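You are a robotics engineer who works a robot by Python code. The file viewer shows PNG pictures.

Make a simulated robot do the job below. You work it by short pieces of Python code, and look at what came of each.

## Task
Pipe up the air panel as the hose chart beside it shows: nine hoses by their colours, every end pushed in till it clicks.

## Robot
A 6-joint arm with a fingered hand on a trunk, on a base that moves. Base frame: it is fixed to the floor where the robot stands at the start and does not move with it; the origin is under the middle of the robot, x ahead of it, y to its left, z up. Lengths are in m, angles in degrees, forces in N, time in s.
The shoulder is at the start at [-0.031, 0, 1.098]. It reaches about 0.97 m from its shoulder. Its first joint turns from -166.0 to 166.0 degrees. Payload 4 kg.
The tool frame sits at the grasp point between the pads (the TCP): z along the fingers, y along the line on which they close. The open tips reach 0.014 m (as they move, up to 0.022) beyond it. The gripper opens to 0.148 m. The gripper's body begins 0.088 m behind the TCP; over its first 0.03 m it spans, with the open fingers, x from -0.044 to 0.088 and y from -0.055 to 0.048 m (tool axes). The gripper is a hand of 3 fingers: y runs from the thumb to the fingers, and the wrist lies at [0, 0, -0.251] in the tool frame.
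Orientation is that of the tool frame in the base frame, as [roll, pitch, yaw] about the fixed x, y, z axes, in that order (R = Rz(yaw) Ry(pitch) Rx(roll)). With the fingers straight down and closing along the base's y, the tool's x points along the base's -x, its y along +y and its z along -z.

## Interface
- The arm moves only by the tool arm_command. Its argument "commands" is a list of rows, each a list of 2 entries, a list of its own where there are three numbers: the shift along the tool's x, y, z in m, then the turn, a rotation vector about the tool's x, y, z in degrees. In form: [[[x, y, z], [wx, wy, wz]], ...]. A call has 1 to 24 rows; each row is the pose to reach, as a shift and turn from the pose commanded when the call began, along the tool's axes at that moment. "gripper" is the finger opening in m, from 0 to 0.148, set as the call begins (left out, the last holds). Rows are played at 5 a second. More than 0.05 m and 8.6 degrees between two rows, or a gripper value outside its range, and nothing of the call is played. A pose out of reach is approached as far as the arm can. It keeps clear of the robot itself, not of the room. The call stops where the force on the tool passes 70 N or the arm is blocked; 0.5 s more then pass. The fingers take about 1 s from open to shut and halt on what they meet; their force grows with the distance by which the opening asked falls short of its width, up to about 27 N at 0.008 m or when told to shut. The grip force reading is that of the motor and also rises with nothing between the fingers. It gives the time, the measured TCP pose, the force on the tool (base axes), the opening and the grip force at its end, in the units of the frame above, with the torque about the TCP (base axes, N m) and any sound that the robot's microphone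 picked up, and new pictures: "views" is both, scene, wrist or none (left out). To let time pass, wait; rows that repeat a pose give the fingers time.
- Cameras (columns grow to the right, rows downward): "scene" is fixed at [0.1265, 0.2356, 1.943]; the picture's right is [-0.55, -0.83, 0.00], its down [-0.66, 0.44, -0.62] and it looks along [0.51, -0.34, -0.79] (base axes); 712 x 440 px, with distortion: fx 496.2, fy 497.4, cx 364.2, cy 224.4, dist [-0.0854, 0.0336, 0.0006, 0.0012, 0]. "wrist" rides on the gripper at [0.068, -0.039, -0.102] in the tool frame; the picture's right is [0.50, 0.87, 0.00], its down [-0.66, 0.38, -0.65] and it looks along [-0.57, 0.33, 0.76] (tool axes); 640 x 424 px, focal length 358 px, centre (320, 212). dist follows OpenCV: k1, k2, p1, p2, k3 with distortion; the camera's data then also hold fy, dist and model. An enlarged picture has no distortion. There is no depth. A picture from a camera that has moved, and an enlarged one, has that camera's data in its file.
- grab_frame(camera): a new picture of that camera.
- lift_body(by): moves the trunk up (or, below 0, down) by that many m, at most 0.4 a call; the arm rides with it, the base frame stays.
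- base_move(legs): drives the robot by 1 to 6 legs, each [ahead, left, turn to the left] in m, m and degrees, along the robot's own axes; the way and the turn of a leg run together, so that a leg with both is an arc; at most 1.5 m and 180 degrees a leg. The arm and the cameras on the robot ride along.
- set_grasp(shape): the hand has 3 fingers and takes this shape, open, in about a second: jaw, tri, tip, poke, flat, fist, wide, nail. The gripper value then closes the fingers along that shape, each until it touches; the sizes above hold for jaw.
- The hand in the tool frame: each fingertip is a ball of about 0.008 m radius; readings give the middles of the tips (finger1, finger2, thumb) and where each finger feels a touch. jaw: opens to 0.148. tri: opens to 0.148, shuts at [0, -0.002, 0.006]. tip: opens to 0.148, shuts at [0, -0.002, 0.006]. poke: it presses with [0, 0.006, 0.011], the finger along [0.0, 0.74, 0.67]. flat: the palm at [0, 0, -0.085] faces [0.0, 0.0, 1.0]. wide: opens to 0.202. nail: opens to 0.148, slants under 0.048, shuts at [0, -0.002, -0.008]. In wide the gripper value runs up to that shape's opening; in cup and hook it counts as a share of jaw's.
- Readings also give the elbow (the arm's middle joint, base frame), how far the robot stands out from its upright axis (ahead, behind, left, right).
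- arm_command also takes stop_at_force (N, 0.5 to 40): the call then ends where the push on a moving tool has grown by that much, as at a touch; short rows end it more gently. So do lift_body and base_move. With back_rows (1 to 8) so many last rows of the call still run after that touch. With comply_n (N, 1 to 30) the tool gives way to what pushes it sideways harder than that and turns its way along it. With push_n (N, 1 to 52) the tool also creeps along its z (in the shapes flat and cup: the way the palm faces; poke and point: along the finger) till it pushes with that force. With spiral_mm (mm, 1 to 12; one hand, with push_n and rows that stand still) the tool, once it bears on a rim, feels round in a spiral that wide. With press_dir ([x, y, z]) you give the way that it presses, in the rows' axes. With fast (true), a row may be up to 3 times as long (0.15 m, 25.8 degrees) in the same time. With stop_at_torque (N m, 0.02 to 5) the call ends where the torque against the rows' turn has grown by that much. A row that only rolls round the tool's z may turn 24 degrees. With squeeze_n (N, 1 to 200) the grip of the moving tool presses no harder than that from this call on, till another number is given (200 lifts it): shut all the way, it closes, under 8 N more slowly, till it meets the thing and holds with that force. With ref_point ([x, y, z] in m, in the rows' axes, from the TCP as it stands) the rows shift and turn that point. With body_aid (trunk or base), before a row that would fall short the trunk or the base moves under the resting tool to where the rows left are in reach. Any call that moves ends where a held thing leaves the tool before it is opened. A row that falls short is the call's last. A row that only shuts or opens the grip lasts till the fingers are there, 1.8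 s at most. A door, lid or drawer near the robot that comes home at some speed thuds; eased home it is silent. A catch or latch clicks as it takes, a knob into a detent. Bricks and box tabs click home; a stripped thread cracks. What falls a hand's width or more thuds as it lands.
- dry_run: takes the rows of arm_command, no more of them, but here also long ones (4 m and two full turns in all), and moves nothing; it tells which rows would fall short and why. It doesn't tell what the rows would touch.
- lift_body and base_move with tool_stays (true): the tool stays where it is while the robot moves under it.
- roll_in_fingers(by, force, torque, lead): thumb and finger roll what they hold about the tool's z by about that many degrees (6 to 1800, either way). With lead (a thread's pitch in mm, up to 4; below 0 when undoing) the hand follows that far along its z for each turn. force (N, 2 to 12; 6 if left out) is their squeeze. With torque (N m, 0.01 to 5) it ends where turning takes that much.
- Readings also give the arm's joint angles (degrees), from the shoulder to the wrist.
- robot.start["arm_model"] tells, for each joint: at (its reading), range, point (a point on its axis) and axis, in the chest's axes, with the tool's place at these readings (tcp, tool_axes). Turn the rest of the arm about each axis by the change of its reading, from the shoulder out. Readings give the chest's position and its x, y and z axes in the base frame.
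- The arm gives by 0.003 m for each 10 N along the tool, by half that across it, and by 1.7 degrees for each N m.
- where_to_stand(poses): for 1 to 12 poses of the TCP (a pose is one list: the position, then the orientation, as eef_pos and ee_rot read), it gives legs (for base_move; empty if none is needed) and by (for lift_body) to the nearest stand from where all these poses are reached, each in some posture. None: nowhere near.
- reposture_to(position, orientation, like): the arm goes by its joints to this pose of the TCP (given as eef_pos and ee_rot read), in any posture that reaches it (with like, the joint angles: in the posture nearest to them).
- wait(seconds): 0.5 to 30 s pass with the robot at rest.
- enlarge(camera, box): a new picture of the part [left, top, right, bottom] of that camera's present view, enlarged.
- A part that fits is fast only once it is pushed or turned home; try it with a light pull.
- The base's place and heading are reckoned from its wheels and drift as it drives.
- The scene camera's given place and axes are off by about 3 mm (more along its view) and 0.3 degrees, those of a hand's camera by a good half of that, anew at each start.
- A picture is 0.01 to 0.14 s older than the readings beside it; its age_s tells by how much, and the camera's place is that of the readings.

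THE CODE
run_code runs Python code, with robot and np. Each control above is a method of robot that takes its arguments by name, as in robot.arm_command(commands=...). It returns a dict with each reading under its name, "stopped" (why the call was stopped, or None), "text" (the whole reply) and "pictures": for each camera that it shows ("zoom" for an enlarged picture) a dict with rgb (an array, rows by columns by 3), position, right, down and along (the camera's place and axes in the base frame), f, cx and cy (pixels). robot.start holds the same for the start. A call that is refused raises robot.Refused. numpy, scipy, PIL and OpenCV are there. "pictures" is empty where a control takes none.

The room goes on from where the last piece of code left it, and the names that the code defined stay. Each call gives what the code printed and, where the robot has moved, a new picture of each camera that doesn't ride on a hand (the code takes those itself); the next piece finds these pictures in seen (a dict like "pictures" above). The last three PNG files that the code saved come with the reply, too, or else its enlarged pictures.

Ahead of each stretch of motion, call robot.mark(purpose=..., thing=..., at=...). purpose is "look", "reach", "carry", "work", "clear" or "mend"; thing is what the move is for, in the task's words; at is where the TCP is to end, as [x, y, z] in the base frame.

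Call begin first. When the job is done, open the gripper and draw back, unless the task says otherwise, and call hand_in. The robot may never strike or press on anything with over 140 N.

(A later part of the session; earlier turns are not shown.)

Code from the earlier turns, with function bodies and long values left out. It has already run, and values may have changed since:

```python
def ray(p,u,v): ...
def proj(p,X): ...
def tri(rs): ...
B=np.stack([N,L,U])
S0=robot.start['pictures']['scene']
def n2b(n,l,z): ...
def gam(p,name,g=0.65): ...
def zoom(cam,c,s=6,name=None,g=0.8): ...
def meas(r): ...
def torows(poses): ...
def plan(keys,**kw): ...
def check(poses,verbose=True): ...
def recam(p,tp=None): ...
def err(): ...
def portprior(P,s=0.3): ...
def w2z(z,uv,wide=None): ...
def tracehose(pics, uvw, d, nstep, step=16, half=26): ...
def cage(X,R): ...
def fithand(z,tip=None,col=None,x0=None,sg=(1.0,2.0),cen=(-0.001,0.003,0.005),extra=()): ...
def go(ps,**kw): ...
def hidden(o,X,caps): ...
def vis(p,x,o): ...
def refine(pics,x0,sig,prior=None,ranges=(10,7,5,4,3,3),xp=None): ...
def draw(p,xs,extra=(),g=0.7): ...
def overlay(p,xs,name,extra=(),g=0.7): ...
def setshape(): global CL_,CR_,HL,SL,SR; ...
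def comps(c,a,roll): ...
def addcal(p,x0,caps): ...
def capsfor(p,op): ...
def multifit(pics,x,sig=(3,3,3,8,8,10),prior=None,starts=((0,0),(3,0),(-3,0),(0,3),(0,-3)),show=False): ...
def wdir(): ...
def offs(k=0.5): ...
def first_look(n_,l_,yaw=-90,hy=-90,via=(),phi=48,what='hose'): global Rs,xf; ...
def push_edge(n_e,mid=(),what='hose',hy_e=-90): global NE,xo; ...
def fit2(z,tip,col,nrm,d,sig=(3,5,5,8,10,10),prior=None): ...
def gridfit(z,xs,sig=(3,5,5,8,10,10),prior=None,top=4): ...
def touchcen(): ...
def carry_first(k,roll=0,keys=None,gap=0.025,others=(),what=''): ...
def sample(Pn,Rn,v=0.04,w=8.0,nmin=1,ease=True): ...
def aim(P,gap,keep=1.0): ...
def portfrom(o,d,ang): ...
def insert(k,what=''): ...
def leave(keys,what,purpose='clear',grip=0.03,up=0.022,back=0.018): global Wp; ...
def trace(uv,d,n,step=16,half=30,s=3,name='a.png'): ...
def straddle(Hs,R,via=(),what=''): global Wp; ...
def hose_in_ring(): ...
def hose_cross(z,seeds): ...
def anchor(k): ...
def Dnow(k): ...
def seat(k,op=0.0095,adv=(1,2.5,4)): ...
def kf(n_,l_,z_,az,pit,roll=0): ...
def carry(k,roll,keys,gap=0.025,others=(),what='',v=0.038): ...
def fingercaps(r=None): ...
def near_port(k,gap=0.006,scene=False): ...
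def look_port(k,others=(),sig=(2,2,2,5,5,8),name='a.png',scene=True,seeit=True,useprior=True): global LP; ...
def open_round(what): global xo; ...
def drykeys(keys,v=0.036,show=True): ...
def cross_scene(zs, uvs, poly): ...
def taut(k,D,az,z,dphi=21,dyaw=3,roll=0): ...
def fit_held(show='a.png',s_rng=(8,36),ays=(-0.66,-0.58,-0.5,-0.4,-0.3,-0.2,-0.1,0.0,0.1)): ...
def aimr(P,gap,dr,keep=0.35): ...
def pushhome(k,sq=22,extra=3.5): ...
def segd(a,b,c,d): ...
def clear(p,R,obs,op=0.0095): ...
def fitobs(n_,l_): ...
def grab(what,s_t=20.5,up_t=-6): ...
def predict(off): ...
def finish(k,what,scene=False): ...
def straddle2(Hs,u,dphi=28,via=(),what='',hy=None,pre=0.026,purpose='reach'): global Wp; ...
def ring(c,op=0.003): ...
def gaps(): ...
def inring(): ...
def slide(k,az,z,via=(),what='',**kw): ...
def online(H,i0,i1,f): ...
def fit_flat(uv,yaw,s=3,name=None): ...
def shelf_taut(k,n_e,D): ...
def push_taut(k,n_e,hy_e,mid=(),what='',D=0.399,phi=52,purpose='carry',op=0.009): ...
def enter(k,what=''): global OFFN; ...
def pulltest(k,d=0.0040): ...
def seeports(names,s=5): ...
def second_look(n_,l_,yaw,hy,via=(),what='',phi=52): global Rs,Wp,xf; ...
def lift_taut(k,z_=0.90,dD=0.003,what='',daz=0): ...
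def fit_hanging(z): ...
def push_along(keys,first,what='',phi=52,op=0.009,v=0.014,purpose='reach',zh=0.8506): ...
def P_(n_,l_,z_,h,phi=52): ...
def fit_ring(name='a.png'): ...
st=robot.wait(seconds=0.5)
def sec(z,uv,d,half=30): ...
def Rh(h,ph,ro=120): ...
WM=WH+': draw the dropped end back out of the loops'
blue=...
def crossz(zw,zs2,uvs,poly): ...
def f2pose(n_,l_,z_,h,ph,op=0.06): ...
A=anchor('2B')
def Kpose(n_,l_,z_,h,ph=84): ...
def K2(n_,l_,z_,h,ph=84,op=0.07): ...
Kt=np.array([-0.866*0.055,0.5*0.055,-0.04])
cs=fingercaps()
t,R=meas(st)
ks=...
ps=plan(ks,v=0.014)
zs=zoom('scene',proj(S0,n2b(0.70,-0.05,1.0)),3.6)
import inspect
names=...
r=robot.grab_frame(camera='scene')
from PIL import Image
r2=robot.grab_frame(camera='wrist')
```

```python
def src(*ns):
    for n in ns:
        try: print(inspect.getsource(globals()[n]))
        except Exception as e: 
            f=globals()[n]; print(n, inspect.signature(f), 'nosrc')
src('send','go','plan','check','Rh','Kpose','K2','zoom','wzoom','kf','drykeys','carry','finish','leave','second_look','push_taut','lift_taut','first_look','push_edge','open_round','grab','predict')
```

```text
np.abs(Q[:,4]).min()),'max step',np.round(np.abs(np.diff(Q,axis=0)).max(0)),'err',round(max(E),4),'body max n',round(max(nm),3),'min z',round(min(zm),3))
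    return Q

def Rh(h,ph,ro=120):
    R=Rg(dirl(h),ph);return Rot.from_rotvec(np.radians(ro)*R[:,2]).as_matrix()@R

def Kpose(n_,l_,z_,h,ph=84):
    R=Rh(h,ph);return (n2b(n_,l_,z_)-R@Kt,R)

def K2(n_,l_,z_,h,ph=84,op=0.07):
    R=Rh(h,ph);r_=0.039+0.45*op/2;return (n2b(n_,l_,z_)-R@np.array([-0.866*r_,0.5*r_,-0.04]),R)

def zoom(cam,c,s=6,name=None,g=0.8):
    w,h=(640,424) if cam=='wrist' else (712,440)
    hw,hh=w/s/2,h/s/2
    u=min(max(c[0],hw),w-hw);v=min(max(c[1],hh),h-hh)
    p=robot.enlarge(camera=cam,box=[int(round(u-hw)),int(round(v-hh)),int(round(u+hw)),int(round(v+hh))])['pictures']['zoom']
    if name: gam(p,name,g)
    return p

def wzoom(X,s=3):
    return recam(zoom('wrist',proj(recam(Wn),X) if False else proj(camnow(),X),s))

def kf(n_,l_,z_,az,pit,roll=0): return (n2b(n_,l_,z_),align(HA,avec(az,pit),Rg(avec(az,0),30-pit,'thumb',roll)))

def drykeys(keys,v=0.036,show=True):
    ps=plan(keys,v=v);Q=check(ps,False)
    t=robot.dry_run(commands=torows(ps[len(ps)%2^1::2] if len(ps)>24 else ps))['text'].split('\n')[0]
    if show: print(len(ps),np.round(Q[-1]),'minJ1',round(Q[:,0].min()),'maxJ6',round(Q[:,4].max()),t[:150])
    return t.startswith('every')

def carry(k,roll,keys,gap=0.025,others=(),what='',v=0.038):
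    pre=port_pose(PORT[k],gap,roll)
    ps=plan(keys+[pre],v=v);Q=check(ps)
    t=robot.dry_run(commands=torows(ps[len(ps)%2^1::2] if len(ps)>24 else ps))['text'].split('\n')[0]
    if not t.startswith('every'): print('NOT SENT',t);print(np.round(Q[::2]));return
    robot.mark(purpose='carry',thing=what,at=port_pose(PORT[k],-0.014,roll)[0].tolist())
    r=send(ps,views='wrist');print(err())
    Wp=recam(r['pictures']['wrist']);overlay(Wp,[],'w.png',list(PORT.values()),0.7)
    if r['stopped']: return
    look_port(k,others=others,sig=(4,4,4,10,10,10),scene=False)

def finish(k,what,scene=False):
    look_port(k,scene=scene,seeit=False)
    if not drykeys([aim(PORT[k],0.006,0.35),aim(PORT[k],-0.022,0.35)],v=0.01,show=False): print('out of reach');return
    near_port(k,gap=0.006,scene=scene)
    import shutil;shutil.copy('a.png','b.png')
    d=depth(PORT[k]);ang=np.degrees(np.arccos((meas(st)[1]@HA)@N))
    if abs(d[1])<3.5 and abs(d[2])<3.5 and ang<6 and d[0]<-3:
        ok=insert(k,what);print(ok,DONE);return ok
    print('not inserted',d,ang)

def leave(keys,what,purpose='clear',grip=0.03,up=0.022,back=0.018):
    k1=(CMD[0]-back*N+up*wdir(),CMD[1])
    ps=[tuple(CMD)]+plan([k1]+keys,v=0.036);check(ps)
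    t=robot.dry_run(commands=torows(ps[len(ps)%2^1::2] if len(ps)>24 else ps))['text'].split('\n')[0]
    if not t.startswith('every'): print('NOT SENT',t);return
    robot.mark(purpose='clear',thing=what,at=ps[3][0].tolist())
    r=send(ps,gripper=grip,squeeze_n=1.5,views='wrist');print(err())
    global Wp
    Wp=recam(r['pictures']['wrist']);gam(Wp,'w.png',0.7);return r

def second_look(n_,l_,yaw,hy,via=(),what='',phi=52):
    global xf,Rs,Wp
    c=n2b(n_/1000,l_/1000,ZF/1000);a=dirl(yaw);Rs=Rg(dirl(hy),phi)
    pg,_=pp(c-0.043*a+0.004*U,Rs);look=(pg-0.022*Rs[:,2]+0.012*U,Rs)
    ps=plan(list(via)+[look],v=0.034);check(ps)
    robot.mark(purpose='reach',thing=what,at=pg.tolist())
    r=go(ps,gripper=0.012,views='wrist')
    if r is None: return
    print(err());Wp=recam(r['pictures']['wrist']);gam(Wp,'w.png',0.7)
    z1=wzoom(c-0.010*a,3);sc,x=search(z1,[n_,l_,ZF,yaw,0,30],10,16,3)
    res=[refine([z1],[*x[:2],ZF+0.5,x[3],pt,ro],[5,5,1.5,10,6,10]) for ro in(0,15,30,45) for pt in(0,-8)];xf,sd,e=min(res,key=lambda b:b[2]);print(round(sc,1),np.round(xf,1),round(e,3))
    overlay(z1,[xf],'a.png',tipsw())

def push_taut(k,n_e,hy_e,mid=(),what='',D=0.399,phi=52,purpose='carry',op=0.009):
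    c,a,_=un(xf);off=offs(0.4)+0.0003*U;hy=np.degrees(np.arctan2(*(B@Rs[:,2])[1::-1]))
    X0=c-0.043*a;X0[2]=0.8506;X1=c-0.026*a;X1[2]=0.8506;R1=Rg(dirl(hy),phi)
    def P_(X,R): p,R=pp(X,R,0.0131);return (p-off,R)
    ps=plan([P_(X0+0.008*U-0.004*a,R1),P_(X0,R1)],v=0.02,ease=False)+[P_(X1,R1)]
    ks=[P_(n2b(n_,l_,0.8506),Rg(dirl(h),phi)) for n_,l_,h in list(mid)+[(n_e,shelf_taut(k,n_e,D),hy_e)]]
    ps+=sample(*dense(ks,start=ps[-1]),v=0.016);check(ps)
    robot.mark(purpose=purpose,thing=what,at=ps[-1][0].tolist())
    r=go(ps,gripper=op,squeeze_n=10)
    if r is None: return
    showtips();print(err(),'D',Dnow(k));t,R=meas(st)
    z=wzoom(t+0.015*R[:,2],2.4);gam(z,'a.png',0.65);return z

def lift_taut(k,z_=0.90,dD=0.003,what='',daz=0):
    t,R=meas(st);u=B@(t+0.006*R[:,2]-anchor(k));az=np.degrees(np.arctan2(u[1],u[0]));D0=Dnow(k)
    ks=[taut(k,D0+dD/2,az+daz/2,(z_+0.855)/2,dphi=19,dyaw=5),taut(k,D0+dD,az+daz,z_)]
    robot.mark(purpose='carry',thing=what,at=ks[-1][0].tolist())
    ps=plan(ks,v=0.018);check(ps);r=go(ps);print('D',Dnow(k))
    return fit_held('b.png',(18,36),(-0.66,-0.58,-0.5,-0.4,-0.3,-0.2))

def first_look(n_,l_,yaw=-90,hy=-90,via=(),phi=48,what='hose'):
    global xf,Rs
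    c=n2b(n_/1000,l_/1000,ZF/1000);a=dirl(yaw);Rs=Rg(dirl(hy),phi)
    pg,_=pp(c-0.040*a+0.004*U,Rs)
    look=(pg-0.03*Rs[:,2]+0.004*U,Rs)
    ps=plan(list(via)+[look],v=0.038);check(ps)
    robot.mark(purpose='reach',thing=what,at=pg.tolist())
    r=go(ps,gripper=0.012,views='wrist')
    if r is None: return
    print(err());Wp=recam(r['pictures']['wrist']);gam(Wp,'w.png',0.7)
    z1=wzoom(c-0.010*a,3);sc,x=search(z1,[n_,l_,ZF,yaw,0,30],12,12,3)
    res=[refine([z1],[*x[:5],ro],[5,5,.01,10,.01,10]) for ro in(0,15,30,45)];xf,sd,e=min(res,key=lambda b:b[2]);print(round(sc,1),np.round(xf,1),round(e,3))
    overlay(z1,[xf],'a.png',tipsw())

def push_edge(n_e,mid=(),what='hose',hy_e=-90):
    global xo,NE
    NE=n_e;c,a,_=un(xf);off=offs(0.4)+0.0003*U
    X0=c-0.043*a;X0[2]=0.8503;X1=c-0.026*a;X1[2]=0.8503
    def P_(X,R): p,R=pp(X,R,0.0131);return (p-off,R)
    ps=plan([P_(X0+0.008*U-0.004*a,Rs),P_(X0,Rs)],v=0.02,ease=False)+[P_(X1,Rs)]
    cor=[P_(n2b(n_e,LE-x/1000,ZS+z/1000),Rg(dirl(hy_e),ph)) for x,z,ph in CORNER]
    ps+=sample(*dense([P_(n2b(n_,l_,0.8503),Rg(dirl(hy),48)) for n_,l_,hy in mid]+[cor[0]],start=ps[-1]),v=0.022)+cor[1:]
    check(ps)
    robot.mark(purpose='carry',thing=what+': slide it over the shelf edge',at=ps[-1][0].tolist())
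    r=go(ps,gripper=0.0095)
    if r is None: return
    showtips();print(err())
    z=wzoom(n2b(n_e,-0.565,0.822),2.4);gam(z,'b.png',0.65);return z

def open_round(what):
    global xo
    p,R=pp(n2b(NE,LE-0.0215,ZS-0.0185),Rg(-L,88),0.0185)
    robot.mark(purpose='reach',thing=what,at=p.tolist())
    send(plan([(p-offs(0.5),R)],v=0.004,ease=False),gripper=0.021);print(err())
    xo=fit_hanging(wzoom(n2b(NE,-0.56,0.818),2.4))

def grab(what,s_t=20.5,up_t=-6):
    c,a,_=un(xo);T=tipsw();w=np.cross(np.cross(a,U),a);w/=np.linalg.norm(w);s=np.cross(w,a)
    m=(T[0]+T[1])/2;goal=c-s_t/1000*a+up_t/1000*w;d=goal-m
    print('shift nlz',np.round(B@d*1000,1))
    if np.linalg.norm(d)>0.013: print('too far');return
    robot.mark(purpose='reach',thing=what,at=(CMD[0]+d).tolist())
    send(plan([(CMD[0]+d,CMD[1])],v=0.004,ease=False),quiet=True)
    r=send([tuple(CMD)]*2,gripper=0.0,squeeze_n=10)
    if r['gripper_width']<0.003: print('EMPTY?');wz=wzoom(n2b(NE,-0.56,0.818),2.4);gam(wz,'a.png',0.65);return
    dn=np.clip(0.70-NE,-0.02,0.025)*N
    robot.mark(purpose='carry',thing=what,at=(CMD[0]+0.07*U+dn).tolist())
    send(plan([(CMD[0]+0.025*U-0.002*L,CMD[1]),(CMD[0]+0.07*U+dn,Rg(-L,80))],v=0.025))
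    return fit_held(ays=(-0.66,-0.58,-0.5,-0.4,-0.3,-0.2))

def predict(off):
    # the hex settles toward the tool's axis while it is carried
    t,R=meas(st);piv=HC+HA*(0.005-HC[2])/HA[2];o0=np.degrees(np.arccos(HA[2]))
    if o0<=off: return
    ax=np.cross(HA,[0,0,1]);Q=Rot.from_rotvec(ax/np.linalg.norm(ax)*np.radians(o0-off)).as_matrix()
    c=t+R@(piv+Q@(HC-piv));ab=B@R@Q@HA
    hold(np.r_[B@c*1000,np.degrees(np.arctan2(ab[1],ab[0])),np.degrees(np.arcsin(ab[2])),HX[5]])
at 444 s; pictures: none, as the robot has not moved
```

```python
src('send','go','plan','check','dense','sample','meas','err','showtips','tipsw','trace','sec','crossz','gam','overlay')
z=zoom('scene',(275,270),4,'a.png',0.7)
```

```text
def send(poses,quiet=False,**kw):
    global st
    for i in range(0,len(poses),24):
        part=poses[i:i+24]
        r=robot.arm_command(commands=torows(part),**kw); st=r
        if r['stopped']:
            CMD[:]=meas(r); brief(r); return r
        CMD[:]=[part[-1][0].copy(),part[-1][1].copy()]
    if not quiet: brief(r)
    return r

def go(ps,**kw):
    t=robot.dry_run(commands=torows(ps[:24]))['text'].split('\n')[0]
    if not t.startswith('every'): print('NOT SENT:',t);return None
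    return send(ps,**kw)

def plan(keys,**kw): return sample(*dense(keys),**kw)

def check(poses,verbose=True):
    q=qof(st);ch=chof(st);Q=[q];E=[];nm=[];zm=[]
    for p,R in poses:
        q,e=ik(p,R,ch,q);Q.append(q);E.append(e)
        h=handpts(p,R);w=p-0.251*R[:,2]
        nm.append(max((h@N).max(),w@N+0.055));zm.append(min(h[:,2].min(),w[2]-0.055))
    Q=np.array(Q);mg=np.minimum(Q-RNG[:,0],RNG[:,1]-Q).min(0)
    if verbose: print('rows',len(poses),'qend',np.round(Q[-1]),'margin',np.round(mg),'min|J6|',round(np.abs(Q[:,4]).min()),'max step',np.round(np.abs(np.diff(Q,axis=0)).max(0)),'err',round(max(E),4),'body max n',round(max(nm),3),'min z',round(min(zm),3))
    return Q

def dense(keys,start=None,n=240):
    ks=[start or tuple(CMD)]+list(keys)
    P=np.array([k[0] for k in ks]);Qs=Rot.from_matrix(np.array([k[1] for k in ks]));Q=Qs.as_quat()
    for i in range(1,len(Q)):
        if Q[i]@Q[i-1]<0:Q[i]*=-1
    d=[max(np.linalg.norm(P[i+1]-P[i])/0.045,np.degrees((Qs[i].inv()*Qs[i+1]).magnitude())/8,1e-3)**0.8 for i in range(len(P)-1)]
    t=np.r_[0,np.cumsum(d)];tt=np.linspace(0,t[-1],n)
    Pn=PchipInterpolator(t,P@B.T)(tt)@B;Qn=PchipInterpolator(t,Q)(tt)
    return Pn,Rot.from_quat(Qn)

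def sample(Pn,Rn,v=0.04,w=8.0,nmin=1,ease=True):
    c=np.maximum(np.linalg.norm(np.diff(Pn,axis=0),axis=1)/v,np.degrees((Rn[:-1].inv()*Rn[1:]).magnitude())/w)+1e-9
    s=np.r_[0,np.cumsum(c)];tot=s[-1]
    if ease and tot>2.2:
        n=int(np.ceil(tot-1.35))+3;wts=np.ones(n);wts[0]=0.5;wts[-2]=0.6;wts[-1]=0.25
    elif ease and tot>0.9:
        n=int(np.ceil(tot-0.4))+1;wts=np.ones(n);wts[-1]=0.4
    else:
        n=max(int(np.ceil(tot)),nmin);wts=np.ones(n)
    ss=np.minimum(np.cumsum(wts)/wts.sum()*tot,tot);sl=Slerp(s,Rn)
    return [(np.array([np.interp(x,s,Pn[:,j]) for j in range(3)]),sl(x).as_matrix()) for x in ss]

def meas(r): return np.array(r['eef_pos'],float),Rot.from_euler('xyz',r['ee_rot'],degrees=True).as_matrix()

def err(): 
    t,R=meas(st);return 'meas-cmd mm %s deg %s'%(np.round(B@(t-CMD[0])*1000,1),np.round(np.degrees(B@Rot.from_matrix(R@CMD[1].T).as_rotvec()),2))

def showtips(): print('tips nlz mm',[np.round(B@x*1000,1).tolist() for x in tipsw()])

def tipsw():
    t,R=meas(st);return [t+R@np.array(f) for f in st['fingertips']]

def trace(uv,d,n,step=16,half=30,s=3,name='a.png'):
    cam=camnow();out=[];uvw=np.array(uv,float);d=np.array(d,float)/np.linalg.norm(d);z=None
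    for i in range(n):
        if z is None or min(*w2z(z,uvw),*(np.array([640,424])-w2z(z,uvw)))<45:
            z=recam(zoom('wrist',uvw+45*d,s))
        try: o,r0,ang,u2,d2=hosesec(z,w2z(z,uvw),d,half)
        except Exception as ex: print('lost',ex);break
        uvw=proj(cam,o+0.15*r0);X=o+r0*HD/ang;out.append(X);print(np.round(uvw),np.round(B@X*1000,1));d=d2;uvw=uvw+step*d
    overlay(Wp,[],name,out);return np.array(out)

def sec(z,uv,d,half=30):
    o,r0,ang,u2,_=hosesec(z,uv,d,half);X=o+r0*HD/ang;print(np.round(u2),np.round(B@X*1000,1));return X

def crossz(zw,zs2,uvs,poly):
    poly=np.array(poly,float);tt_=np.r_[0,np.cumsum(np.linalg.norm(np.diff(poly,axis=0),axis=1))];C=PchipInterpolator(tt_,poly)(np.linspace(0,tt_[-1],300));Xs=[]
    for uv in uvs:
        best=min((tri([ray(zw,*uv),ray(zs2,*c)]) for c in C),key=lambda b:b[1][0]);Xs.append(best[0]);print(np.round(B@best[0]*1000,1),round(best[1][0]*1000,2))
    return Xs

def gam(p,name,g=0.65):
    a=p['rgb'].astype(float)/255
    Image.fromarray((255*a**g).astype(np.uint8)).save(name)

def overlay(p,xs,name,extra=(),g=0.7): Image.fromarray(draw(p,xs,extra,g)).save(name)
at 444 s; pictures: a.png
```

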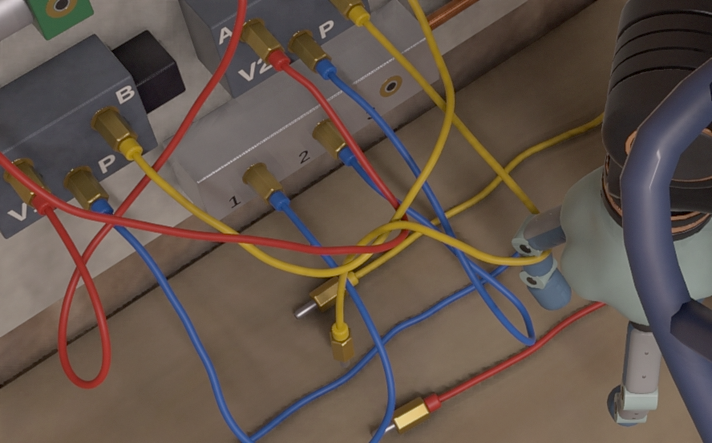

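```python
print(np.round(B@A,4), np.round(st['force'],1) if 'force' in st else st.keys())
An=B@A
def Kr(az,el,r,h,ph):
    u=np.array([np.cos(np.radians(el))*np.cos(np.radians(az)),np.cos(np.radians(el))*np.sin(np.radians(az)),np.sin(np.radians(el))])
    X=An+r*u; return X,Kpose(*X,h,ph)
u=np.array([0.652,-0.084,1.028])-An;print(np.degrees(np.arctan2(u[1],u[0])),np.degrees(np.arcsin(u[2]/np.linalg.norm(u))))
ks=[]
for a in [(-155,-19,0.162,42,80),(-132,-14,0.162,62,80),(-110,-8,0.162,78,80)]:
    X,p=Kr(*a);print(np.round(X,3),np.round(B@p[0],3));ks.append(p)
ps=plan(ks,v=0.02);Q=check(ps);print(np.round(Q[::2]))
print(robot.dry_run(commands=torows(ps))['text'])
```

```text
[ 0.8063 -0.0795  1.0879] dict_keys(['stopped', 'text', 'clock', 'eef_pos', 'ee_rot', 'ft_force', 'moment', 'gripper_width', 'grasp_force', 'shape', 'fingertips', 'joint angles', 'elbow', "joints allow a turn about the tool's z of", 'trunk travel left (down, up)', 'robot x, y, heading', 'stands out', 'chest position', 'chest axes', 'stops so far', 'pictures'])
-178.3248933725935 -21.214989130226215
[ 0.668 -0.144  1.035] [ 0.632 -0.176  0.986]
[ 0.701 -0.196  1.049] [ 0.679 -0.238  1.   ]
[ 0.751 -0.23   1.065] [ 0.742 -0.276  1.016]
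rows 14 qend [  11.   -6.   86.   13.   85. -145.] margin [128.  59.  35. 151.  30.  27.] min|J6| 69 max step [ 6.  3.  4.  3.  2. 11.] err 0.0 body max n 0.788 min z 1.058
[[ -36.  -22.  112.  -11.   69.  -41.]
 [ -30.  -24.  112.   -8.   70.  -55.]
 [ -19.  -25.  112.   -2.   70.  -76.]
 [  -8.  -23.  109.    4.   72.  -97.]
 [   1.  -20.  105.    9.   75. -116.]
 [   7.  -15.   98.   11.   79. -130.]
 [  10.   -9.   90.   12.   83. -141.]
 [  11.   -6.   86.   13.   85. -145.]]
every row is in reach
fingertips at the last pose, as now bent (base frame): [[0.729, -0.202, 1.004], [0.773, -0.144, 1.015], [0.804, -0.209, 1.004]]
at 444 s; pictures: scene
```

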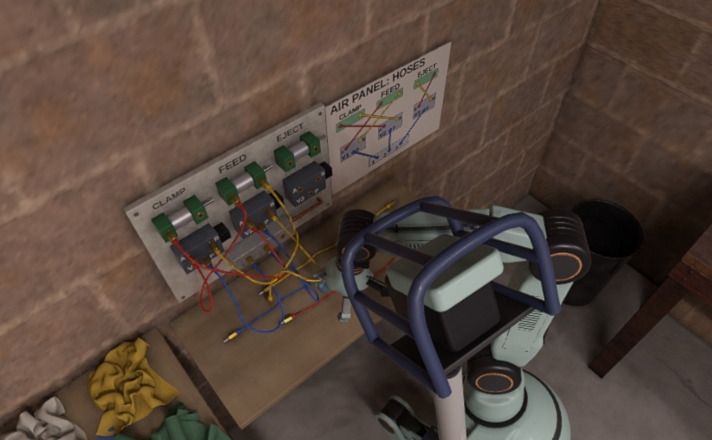

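```python
print(np.round(B@np.array(st['ft_force']),1))
ks=[Kr(*a)[1] for a in [(-155,-19,0.162,40,80),(-134,-14,0.160,56,80)]]
ps=plan(ks,v=0.02);Q=check(ps)
robot.mark(purpose='mend',thing=WM,at=ps[-1][0].tolist())
r=go(ps,views='wrist',stop_at_force=8)
print(np.round(B@np.array(st['ft_force']),1))
Wp=recam(r['pictures']['wrist']);gam(Wp,'w.png',0.7)
z=zoom('scene',(290,255),4,'a.png',0.7)
```

```text
[11.3  0.8  4.1]
rows 9 qend [   1.  -20.  104.    8.   76. -114.] margin [128.  59.  35. 153.  39.  58.] min|J6| 69 max step [ 6.  2.  2.  3.  2. 11.] err 0.0 body max n 0.711 min z 1.058
t 450.0 tcp nlz [ 0.6707 -0.2328  0.9966] F nlz [2.2 3.3 0.2] M [-0.1, 0.04, 0.02] w 0.0693 gf 0.1 q [   2.  -19.  104.    9.   75. -115.]
    fingertips: [[0.0372, 0.0228, 0.0061], [-0.0366, 0.021, 0.0062], [-0.0002, -0.0431, 0.0055]]
    joints allow a turn about the tool's z of: [280.0, -50.0]
[2.2 3.3 0.2]
at 450 s; pictures: scene, w.png, a.png
```

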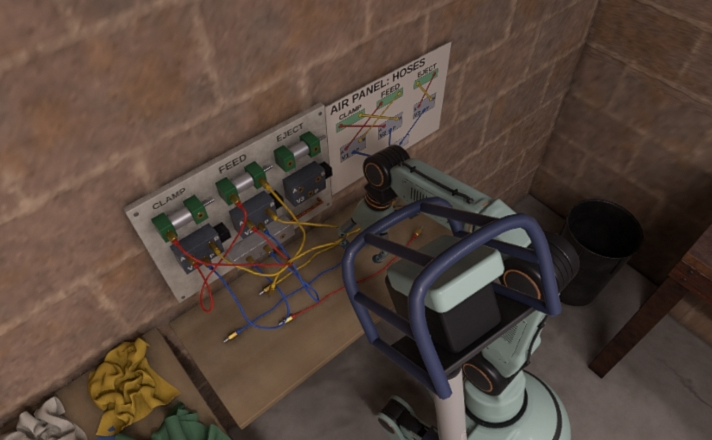

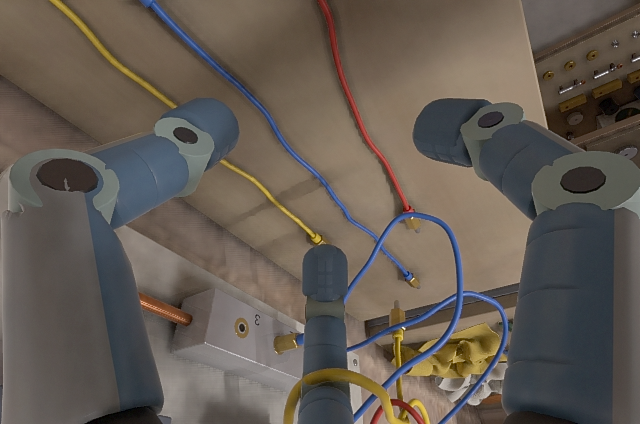

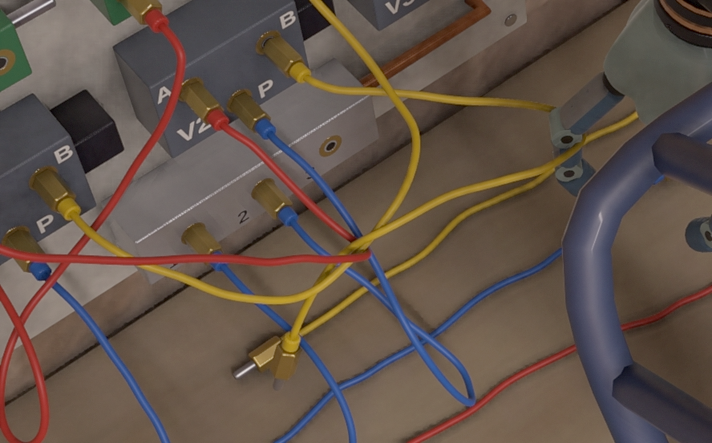

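```python
zs=z
zw=recam(zoom('wrist',(400,360),3.3,'b.png',0.7))
print(zw['f'],zw['cx'],zw['cy'])
for uw,us in [((397,315),(285,362)),((400,403),(362,247))]:
    X,e=tri([ray(Wp,*uw),ray(zs,*us)]);print(np.round(B@X*1000,1),e)
```

```text
1179.9 56.1 -275.4
[740.   -0.3 944.4] [np.float64(0.0011029824811229609), np.float64(0.001102982481123025)]
[ 724.3  -56.3 1029.8] [np.float64(0.0019528732968442561), np.float64(0.0019528732968443108)]
at 450 s; pictures: b.png
```

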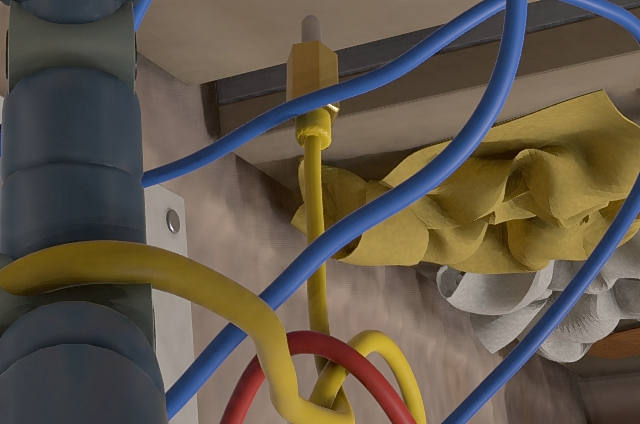

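```python
ks=[]
for a in [(-126,10,0.159,60,83),(-120,36,0.160,62,86)]:
    X,p=Kr(*a);print(np.round(X,3),np.round(B@p[0],3),np.linalg.norm(X-np.array([.724,-.056,1.03])));ks.append(p)
ps=plan(ks,v=0.02);Q=check(ps);print(np.round(Q[::2]))
print(robot.dry_run(commands=torows(ps))['text'])
print(st['chest position'],st['trunk travel left (down, up)'])
```

```text
[ 0.714 -0.206  1.116] [ 0.689 -0.249  1.069] 0.17309451072542686
[ 0.742 -0.192  1.182] [ 0.717 -0.238  1.138] 0.20442967507615822
rows 10 qend [  -0.   -5.   64.    3.  105. -116.] margin [160.  65.  43. 155.  10.  54.] min|J6| 75 max step [1. 2. 6. 1. 4. 2.] err 0.0 body max n 0.764 min z 1.087
[[   2.  -19.  104.    9.   75. -115.]
 [   3.  -18.   99.    8.   81. -117.]
 [   4.  -16.   90.    7.   88. -118.]
 [   3.  -12.   81.    6.   95. -118.]
 [   1.   -8.   69.    4.  102. -117.]
 [  -0.   -5.   64.    3.  105. -116.]]
every row is in reach
fingertips at the last pose, as now bent (base frame): [[0.697, -0.157, 1.128], [0.754, -0.111, 1.133], [0.766, -0.184, 1.128]]
[0.3053, -0.2575, 0.8906] [-0.039, 0.278]
at 450 s; pictures: scene
```

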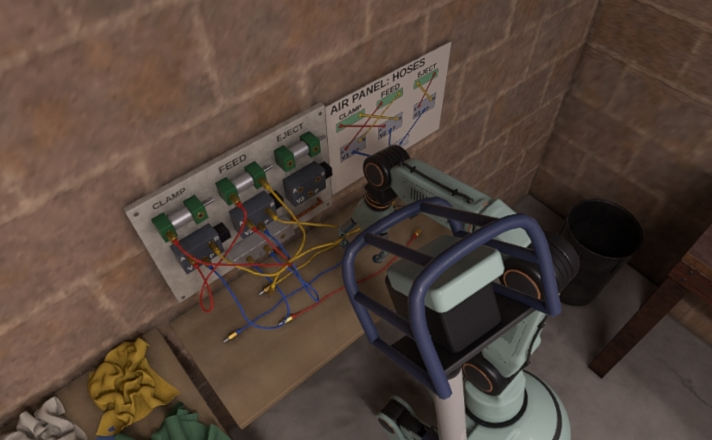

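```python
ks=[Kr(*a)[1] for a in [(-126,10,0.159,60,81),(-120,36,0.160,62,82)]]
ps=plan(ks,v=0.02);Q=check(ps)
robot.mark(purpose='mend',thing=WM,at=ps[-1][0].tolist())
r=go(ps,views='wrist',stop_at_force=8)
Wp=recam(r['pictures']['wrist']);gam(Wp,'w.png',0.7)
zs=zoom('scene',(305,240),4,'a.png',0.7)
```

```text
rows 10 qend [   2.   -7.   67.    8.  102. -117.] margin [159.  65.  43. 155.  13.  52.] min|J6| 75 max step [1. 2. 5. 0. 3. 2.] err 0.0 body max n 0.761 min z 1.087
t 456.7 tcp nlz [ 0.7166 -0.2366  1.1306] F nlz [ 0.5  2.3 -1.9] M [-0.16, 0.08, 0.02] w 0.0693 gf 0.0 q [   3.   -8.   68.    8.  101. -118.]
    fingertips: [[0.0372, 0.0228, 0.0061], [-0.0366, 0.021, 0.0062], [-0.0002, -0.0431, 0.0055]]
    joints allow a turn about the tool's z of: [290.0, -50.0]
at 457 s; pictures: scene, w.png, a.png
```

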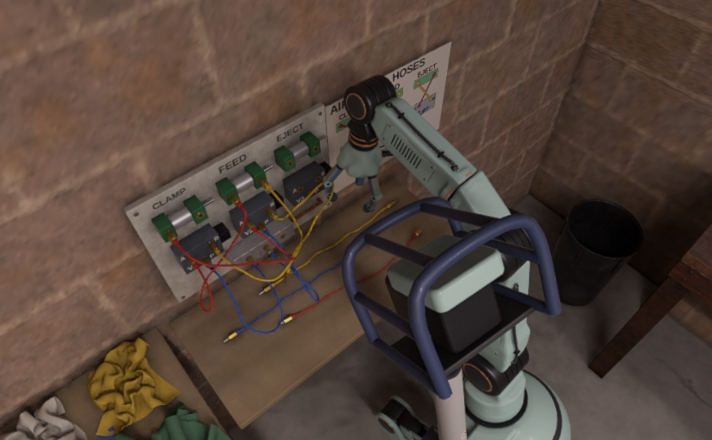

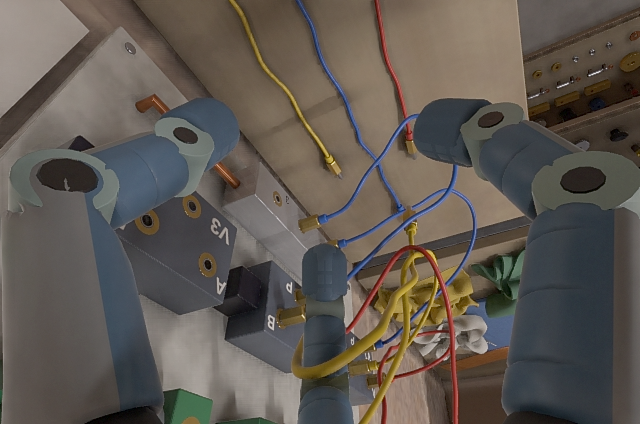

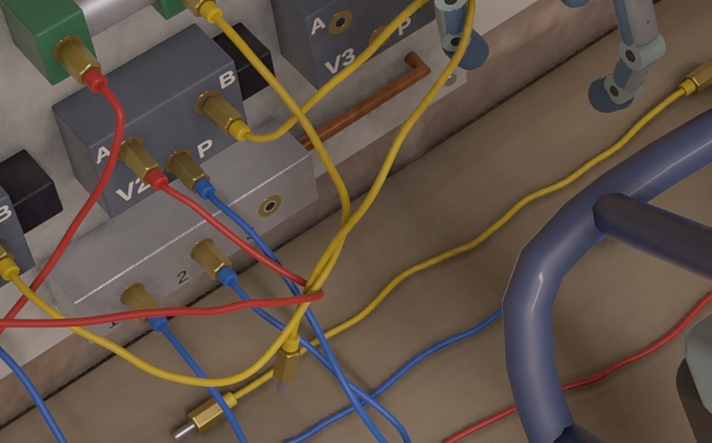

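```python
for uw,us in [((411,216),(287,365)),((412,249),(316,293))]:
    X,e=tri([ray(Wp,*uw),ray(zs,*us)]);print(np.round(B@X*1000,1),np.round(e,4))
ks=[Kr(*a)[1] for a in [(-119,35,0.18,62,81),(-117,33,0.205,62,80)]]
ps=plan(ks,v=0.006,ease=False);Q=check(ps)
robot.mark(purpose='mend',thing=WM,at=ps[-1][0].tolist())
r=go(ps,views='wrist',stop_at_force=7)
Wp=recam(r['pictures']['wrist']);gam(Wp,'w.png',0.7)
zs=zoom('scene',(305,235),4,'a.png',0.7)
```

```text
[721.  -38.2 989.9] [0.0007 0.0007]
[ 719.9  -62.9 1043.4] [0.0032 0.0032]
rows 8 qend [  13.   -9.   67.   13.  104. -126.] margin [151.  75.  65. 151.  11.  46.] min|J6| 101 max step [1. 0. 1. 1. 1. 1.] err 0.0 body max n 0.759 min z 1.218
t 458.6 tcp nlz [ 0.7104 -0.2535  1.1388] F nlz [ 2.6  5.6 -2.8] M [-0.33, 0.13, 0.08] w 0.0692 gf 0.1 q [   7.   -8.   68.    9.  103. -122.]
    fingertips: [[0.0372, 0.0228, 0.0061], [-0.0366, 0.021, 0.0062], [-0.0002, -0.0431, 0.0055]]
    joints allow a turn about the tool's z of: [290.0, -50.0]
    stopped in row 5: the force on the tool changed by as much as was asked; the commanded pose now lies on the row's line, as far along as the tool got
at 459 s; pictures: scene, w.png, a.png
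```

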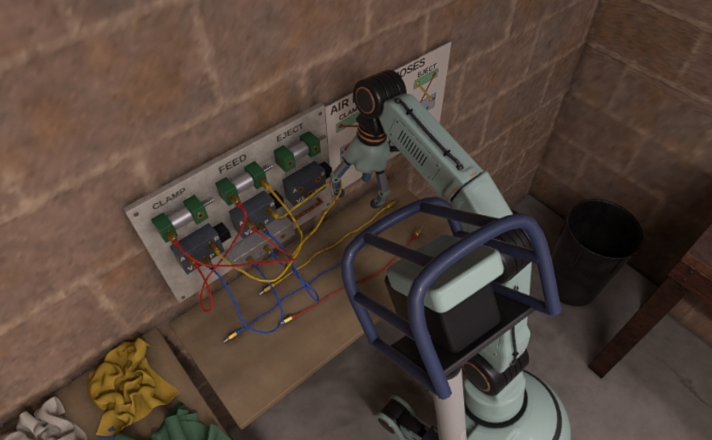

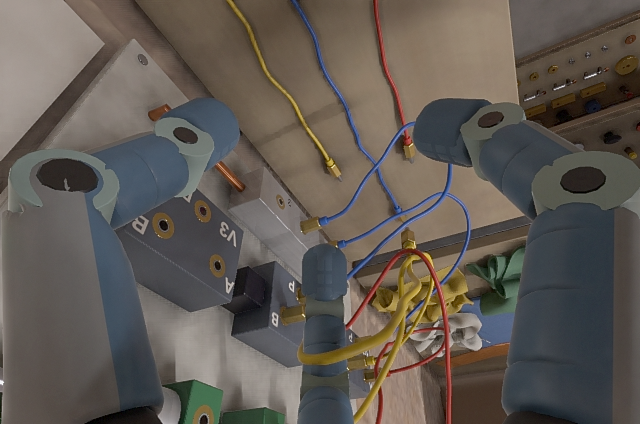

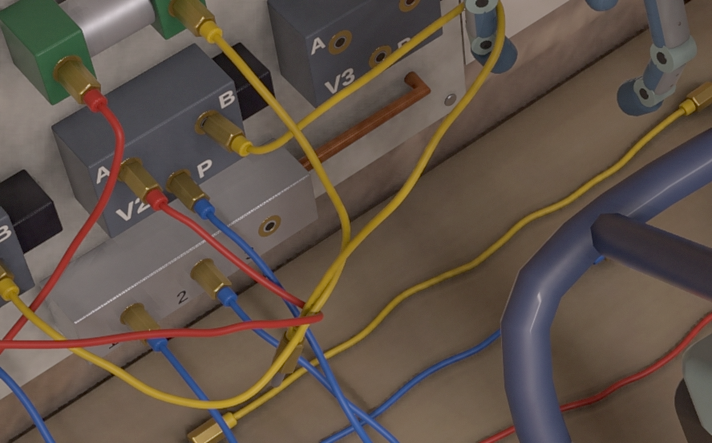

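```python
t,R=meas(st);Kn=B@(t+R@Kt);u=Kn-An;print(np.round(Kn,3),np.linalg.norm(u),np.degrees(np.arctan2(u[1],u[0])),np.degrees(np.arcsin(u[2]/np.linalg.norm(u))))
ks=[Kr(*a)[1] for a in [(-109,31,0.181,78,82),(-100,28,0.188,92,83)]]
ps=plan(ks,v=0.01);Q=check(ps)
robot.mark(purpose='mend',thing=WM,at=ps[-1][0].tolist())
r=go(ps,views='wrist',stop_at_force=7)
Wp=recam(r['pictures']['wrist']);gam(Wp,'w.png',0.7)
zs=zoom('scene',(315,228),4,'a.png',0.7)
```

```text
[ 0.733 -0.21   1.186] 0.1795324895113999 -119.38075846715196 33.2527556668398
rows 10 qend [  12.    8.   47.   11.  112. -155.] margin [152.  76.  45. 153.   3.  17.] min|J6| 103 max step [1. 2. 3. 1. 1. 4.] err 0.0 body max n 0.835 min z 1.211
t 462.7 tcp nlz [ 0.7776 -0.2893  1.128 ] F nlz [ 0.9 10.4 -5.5] M [-0.62, -0.04, 0.02] w 0.0691 gf 0.1 q [  12.    8.   48.   10.  112. -154.]
    fingertips: [[0.0372, 0.0228, 0.0061], [-0.0366, 0.021, 0.0062], [-0.0002, -0.0431, 0.0055]]
    joints allow a turn about the tool's z of: [320.0, -10.0]
    stopped in row 10: the force on the tool changed by as much as was asked; the commanded pose now lies on the row's line, as far along as the tool got
at 463 s; pictures: scene, w.png, a.png
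```

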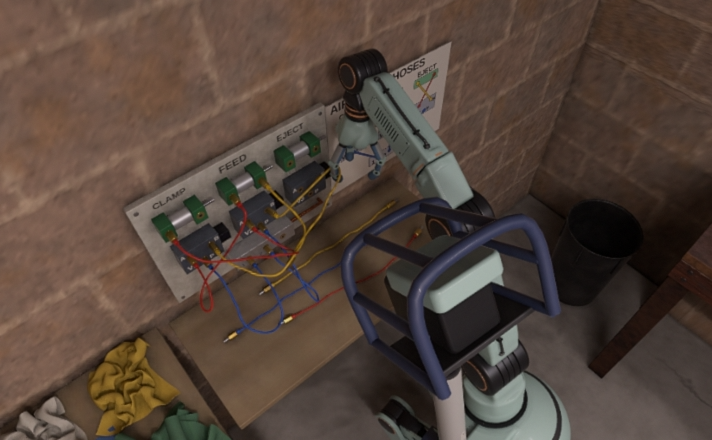

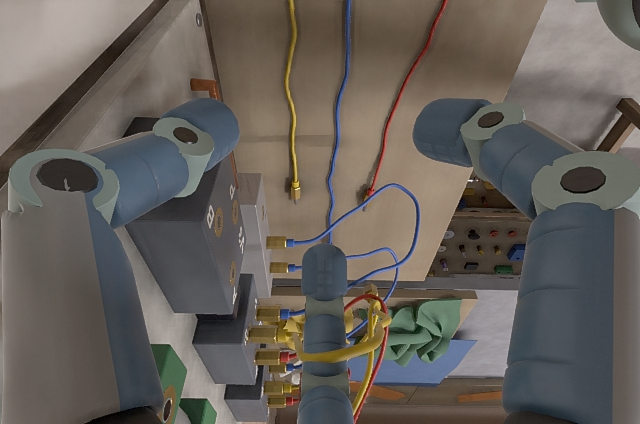

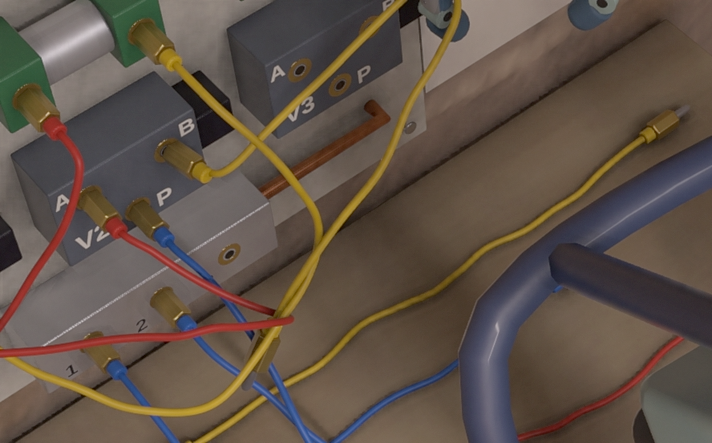

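```python
zs2=zoom('scene',(294,254),10,'a.png',0.7)
zw=recam(zoom('wrist',(365,320),5,'b.png',0.7))
```

```text
at 463 s; pictures: a.png, b.png
```

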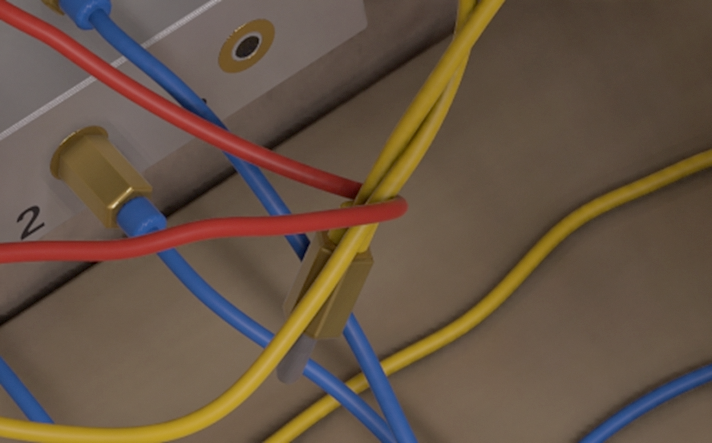

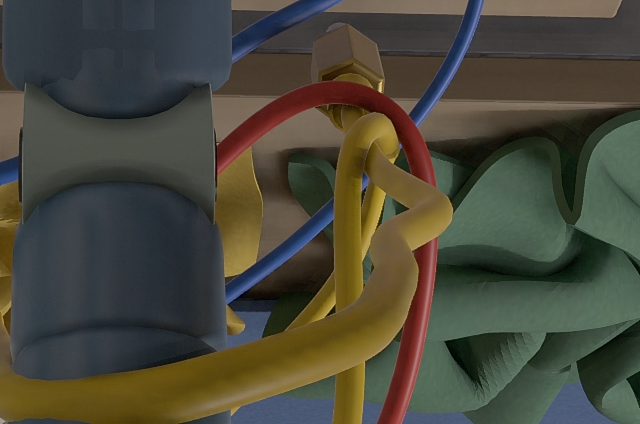

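```python
def Know():
    t,R=meas(st);Kn=B@(t+R@Kt);u=Kn-An;print('K',np.round(Kn,3),'r',round(np.linalg.norm(u),4),'az',round(np.degrees(np.arctan2(u[1],u[0])),1),'el',round(np.degrees(np.arcsin(u[2]/np.linalg.norm(u))),1),'F',round(np.linalg.norm(st['ft_force']),1))
def swing(keys,v=0.018,stop=14,c=(300,245)):
    global Wp,zs
    ps=plan([Kr(*a)[1] for a in keys],v=v);Q=check(ps)
    robot.mark(purpose='mend',thing=WM,at=ps[-1][0].tolist())
    r=go(ps,views='wrist',stop_at_force=stop) if stop else go(ps,views='wrist')
    if r is None: return
    Know();Wp=recam(r['pictures']['wrist']);gam(Wp,'w.png',0.7);zs=zoom('scene',c,4,'a.png',0.7)
Know()
swing([(-116,18,0.186,76,82),(-140,2,0.196,52,81)],stop=14)
```

```text
K [ 0.776 -0.239  1.174] r 0.1838 az -100.6 el 27.9 F 11.8
rows 12 qend [   3.  -26.  102.    8.   84. -110.] margin [151.  58.  45. 153.   4.  18.] min|J6| 84 max step [2. 4. 8. 1. 4. 6.] err 0.0 body max n 0.824 min z 1.126
t 470.4 tcp nlz [ 0.6307 -0.2431  1.0496] F nlz [11.7 10.5 -0.2] M [-0.53, 0.45, -0.02] w 0.0696 gf 0.1 q [   4.  -26.  101.    9.   85. -111.]
    fingertips: [[0.0372, 0.0228, 0.0061], [-0.0383, 0.0223, 0.0059], [-0.0002, -0.0431, 0.0055]]
    joints allow a turn about the tool's z of: [280.0, -60.0]
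K [ 0.661 -0.206  1.098] r 0.1933 az -138.9 el 3.0 F 15.7
at 471 s; pictures: scene, w.png, a.png
```

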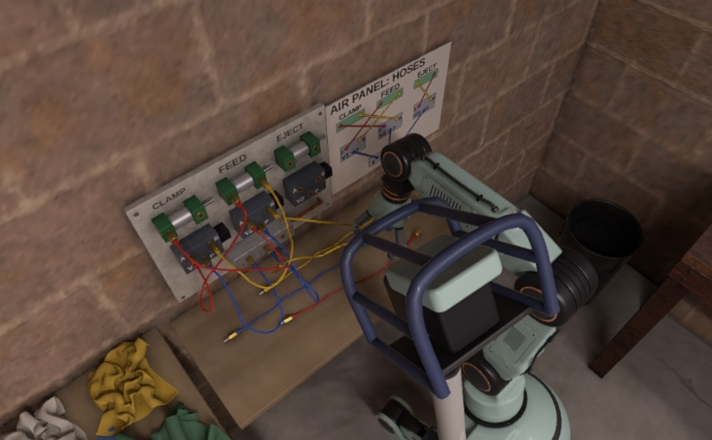

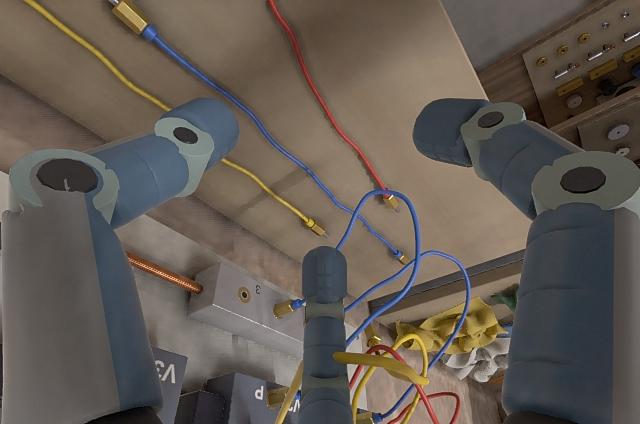

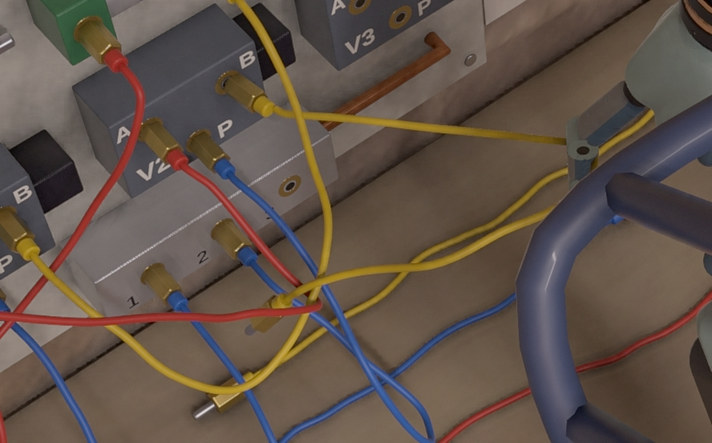

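```python
zs2=zoom('scene',(284,267),10,'a.png',0.7)
zw=recam(zoom('wrist',(365,360),4,'b.png',0.7))
```

```text
at 474 s; pictures: a.png, b.png
```

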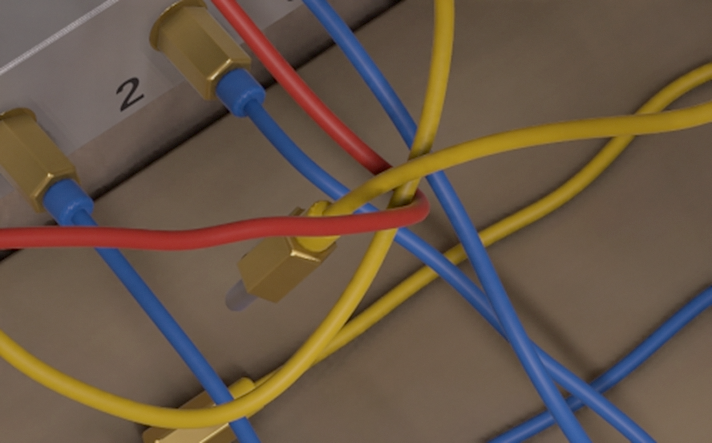

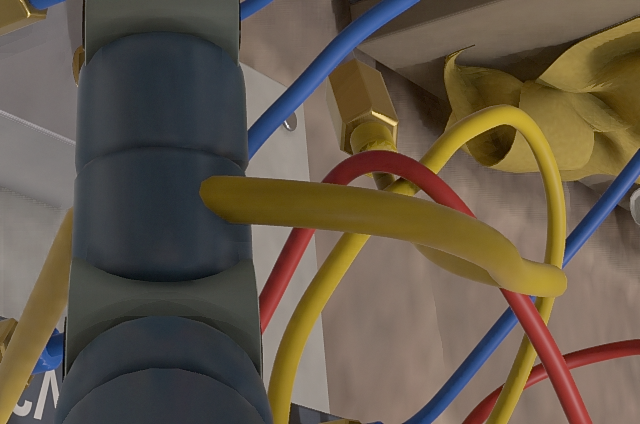

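```python
swing([(-124,-5,0.185,66,81),(-103,-11,0.181,84,82)],stop=0)
```

```text
rows 11 qend [  14.   -2.   83.   11.   86. -153.] margin [150.  58.  45. 152.  29.  19.] min|J6| 83 max step [3. 3. 3. 1. 1. 6.] err 0.0 body max n 0.813 min z 1.087
t 476.7 tcp nlz [ 0.7622 -0.3021  1.0097] F nlz [0.5 2.6 0.9] M [-0.08, -0.03, -0.05] w 0.0698 gf 0.0 q [  15.   -2.   82.   13.   87. -154.]
    fingertips: [[0.0372, 0.0228, 0.0061], [-0.0383, 0.0223, 0.0059], [-0.0002, -0.0431, 0.0055]]
    joints allow a turn about the tool's z of: [320.0, -10.0]
K [ 0.767 -0.255  1.058] r 0.182 az -102.5 el -9.4 F 2.8
at 477 s; pictures: scene, w.png, a.png
```

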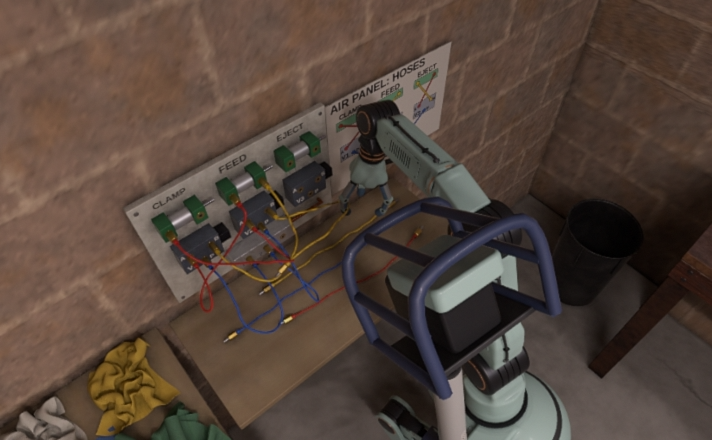

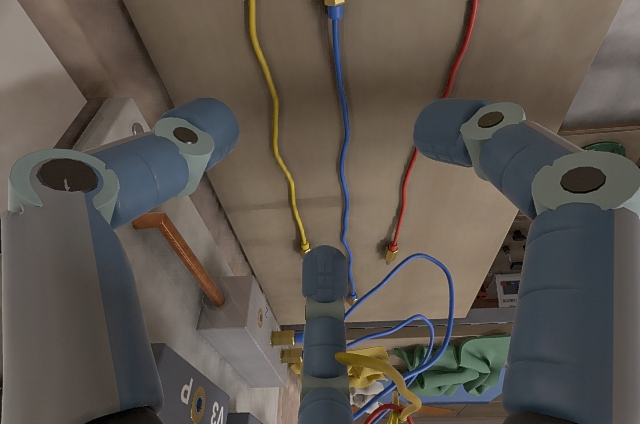

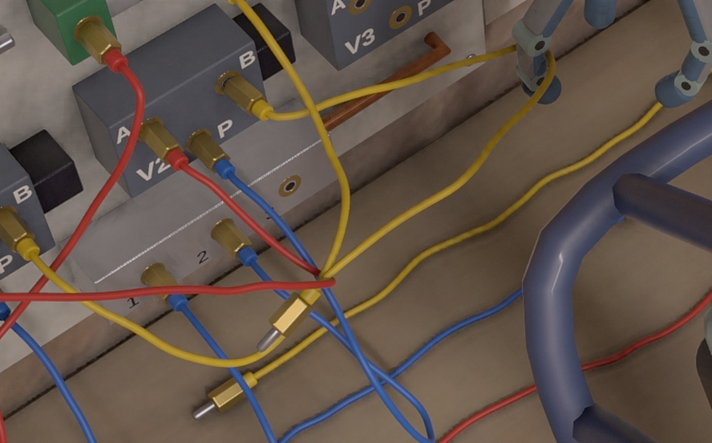

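```python
t,R=meas(st)
for uw,us in [((325,358),(535,55)),((395,378),(478,165))]:
    X,e=tri([ray(Wp,*uw),ray(zs,*us)]);print(np.round(B@X*1000,1),np.round(e,4),'tool',np.round(R.T@(X-t)*1000,1))
zs2=zoom('scene',(288,267),10,'a.png',0.7)
zw=recam(zoom('wrist',(385,385),5,'b.png',0.7))
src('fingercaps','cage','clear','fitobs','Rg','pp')
```

```text
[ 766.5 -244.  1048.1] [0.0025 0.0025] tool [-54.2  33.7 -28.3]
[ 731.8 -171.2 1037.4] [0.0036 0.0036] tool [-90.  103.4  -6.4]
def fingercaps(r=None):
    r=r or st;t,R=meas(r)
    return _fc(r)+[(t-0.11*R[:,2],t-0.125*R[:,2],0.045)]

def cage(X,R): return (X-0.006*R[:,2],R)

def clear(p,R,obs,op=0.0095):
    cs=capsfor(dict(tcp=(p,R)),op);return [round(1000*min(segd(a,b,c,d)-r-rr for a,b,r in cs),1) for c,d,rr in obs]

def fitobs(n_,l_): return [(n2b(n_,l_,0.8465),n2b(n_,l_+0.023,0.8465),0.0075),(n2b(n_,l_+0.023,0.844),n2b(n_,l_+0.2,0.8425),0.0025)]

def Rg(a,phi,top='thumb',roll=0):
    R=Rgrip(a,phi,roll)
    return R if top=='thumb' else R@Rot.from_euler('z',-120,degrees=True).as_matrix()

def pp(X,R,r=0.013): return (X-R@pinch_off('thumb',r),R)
at 477 s; pictures: a.png, b.png
```

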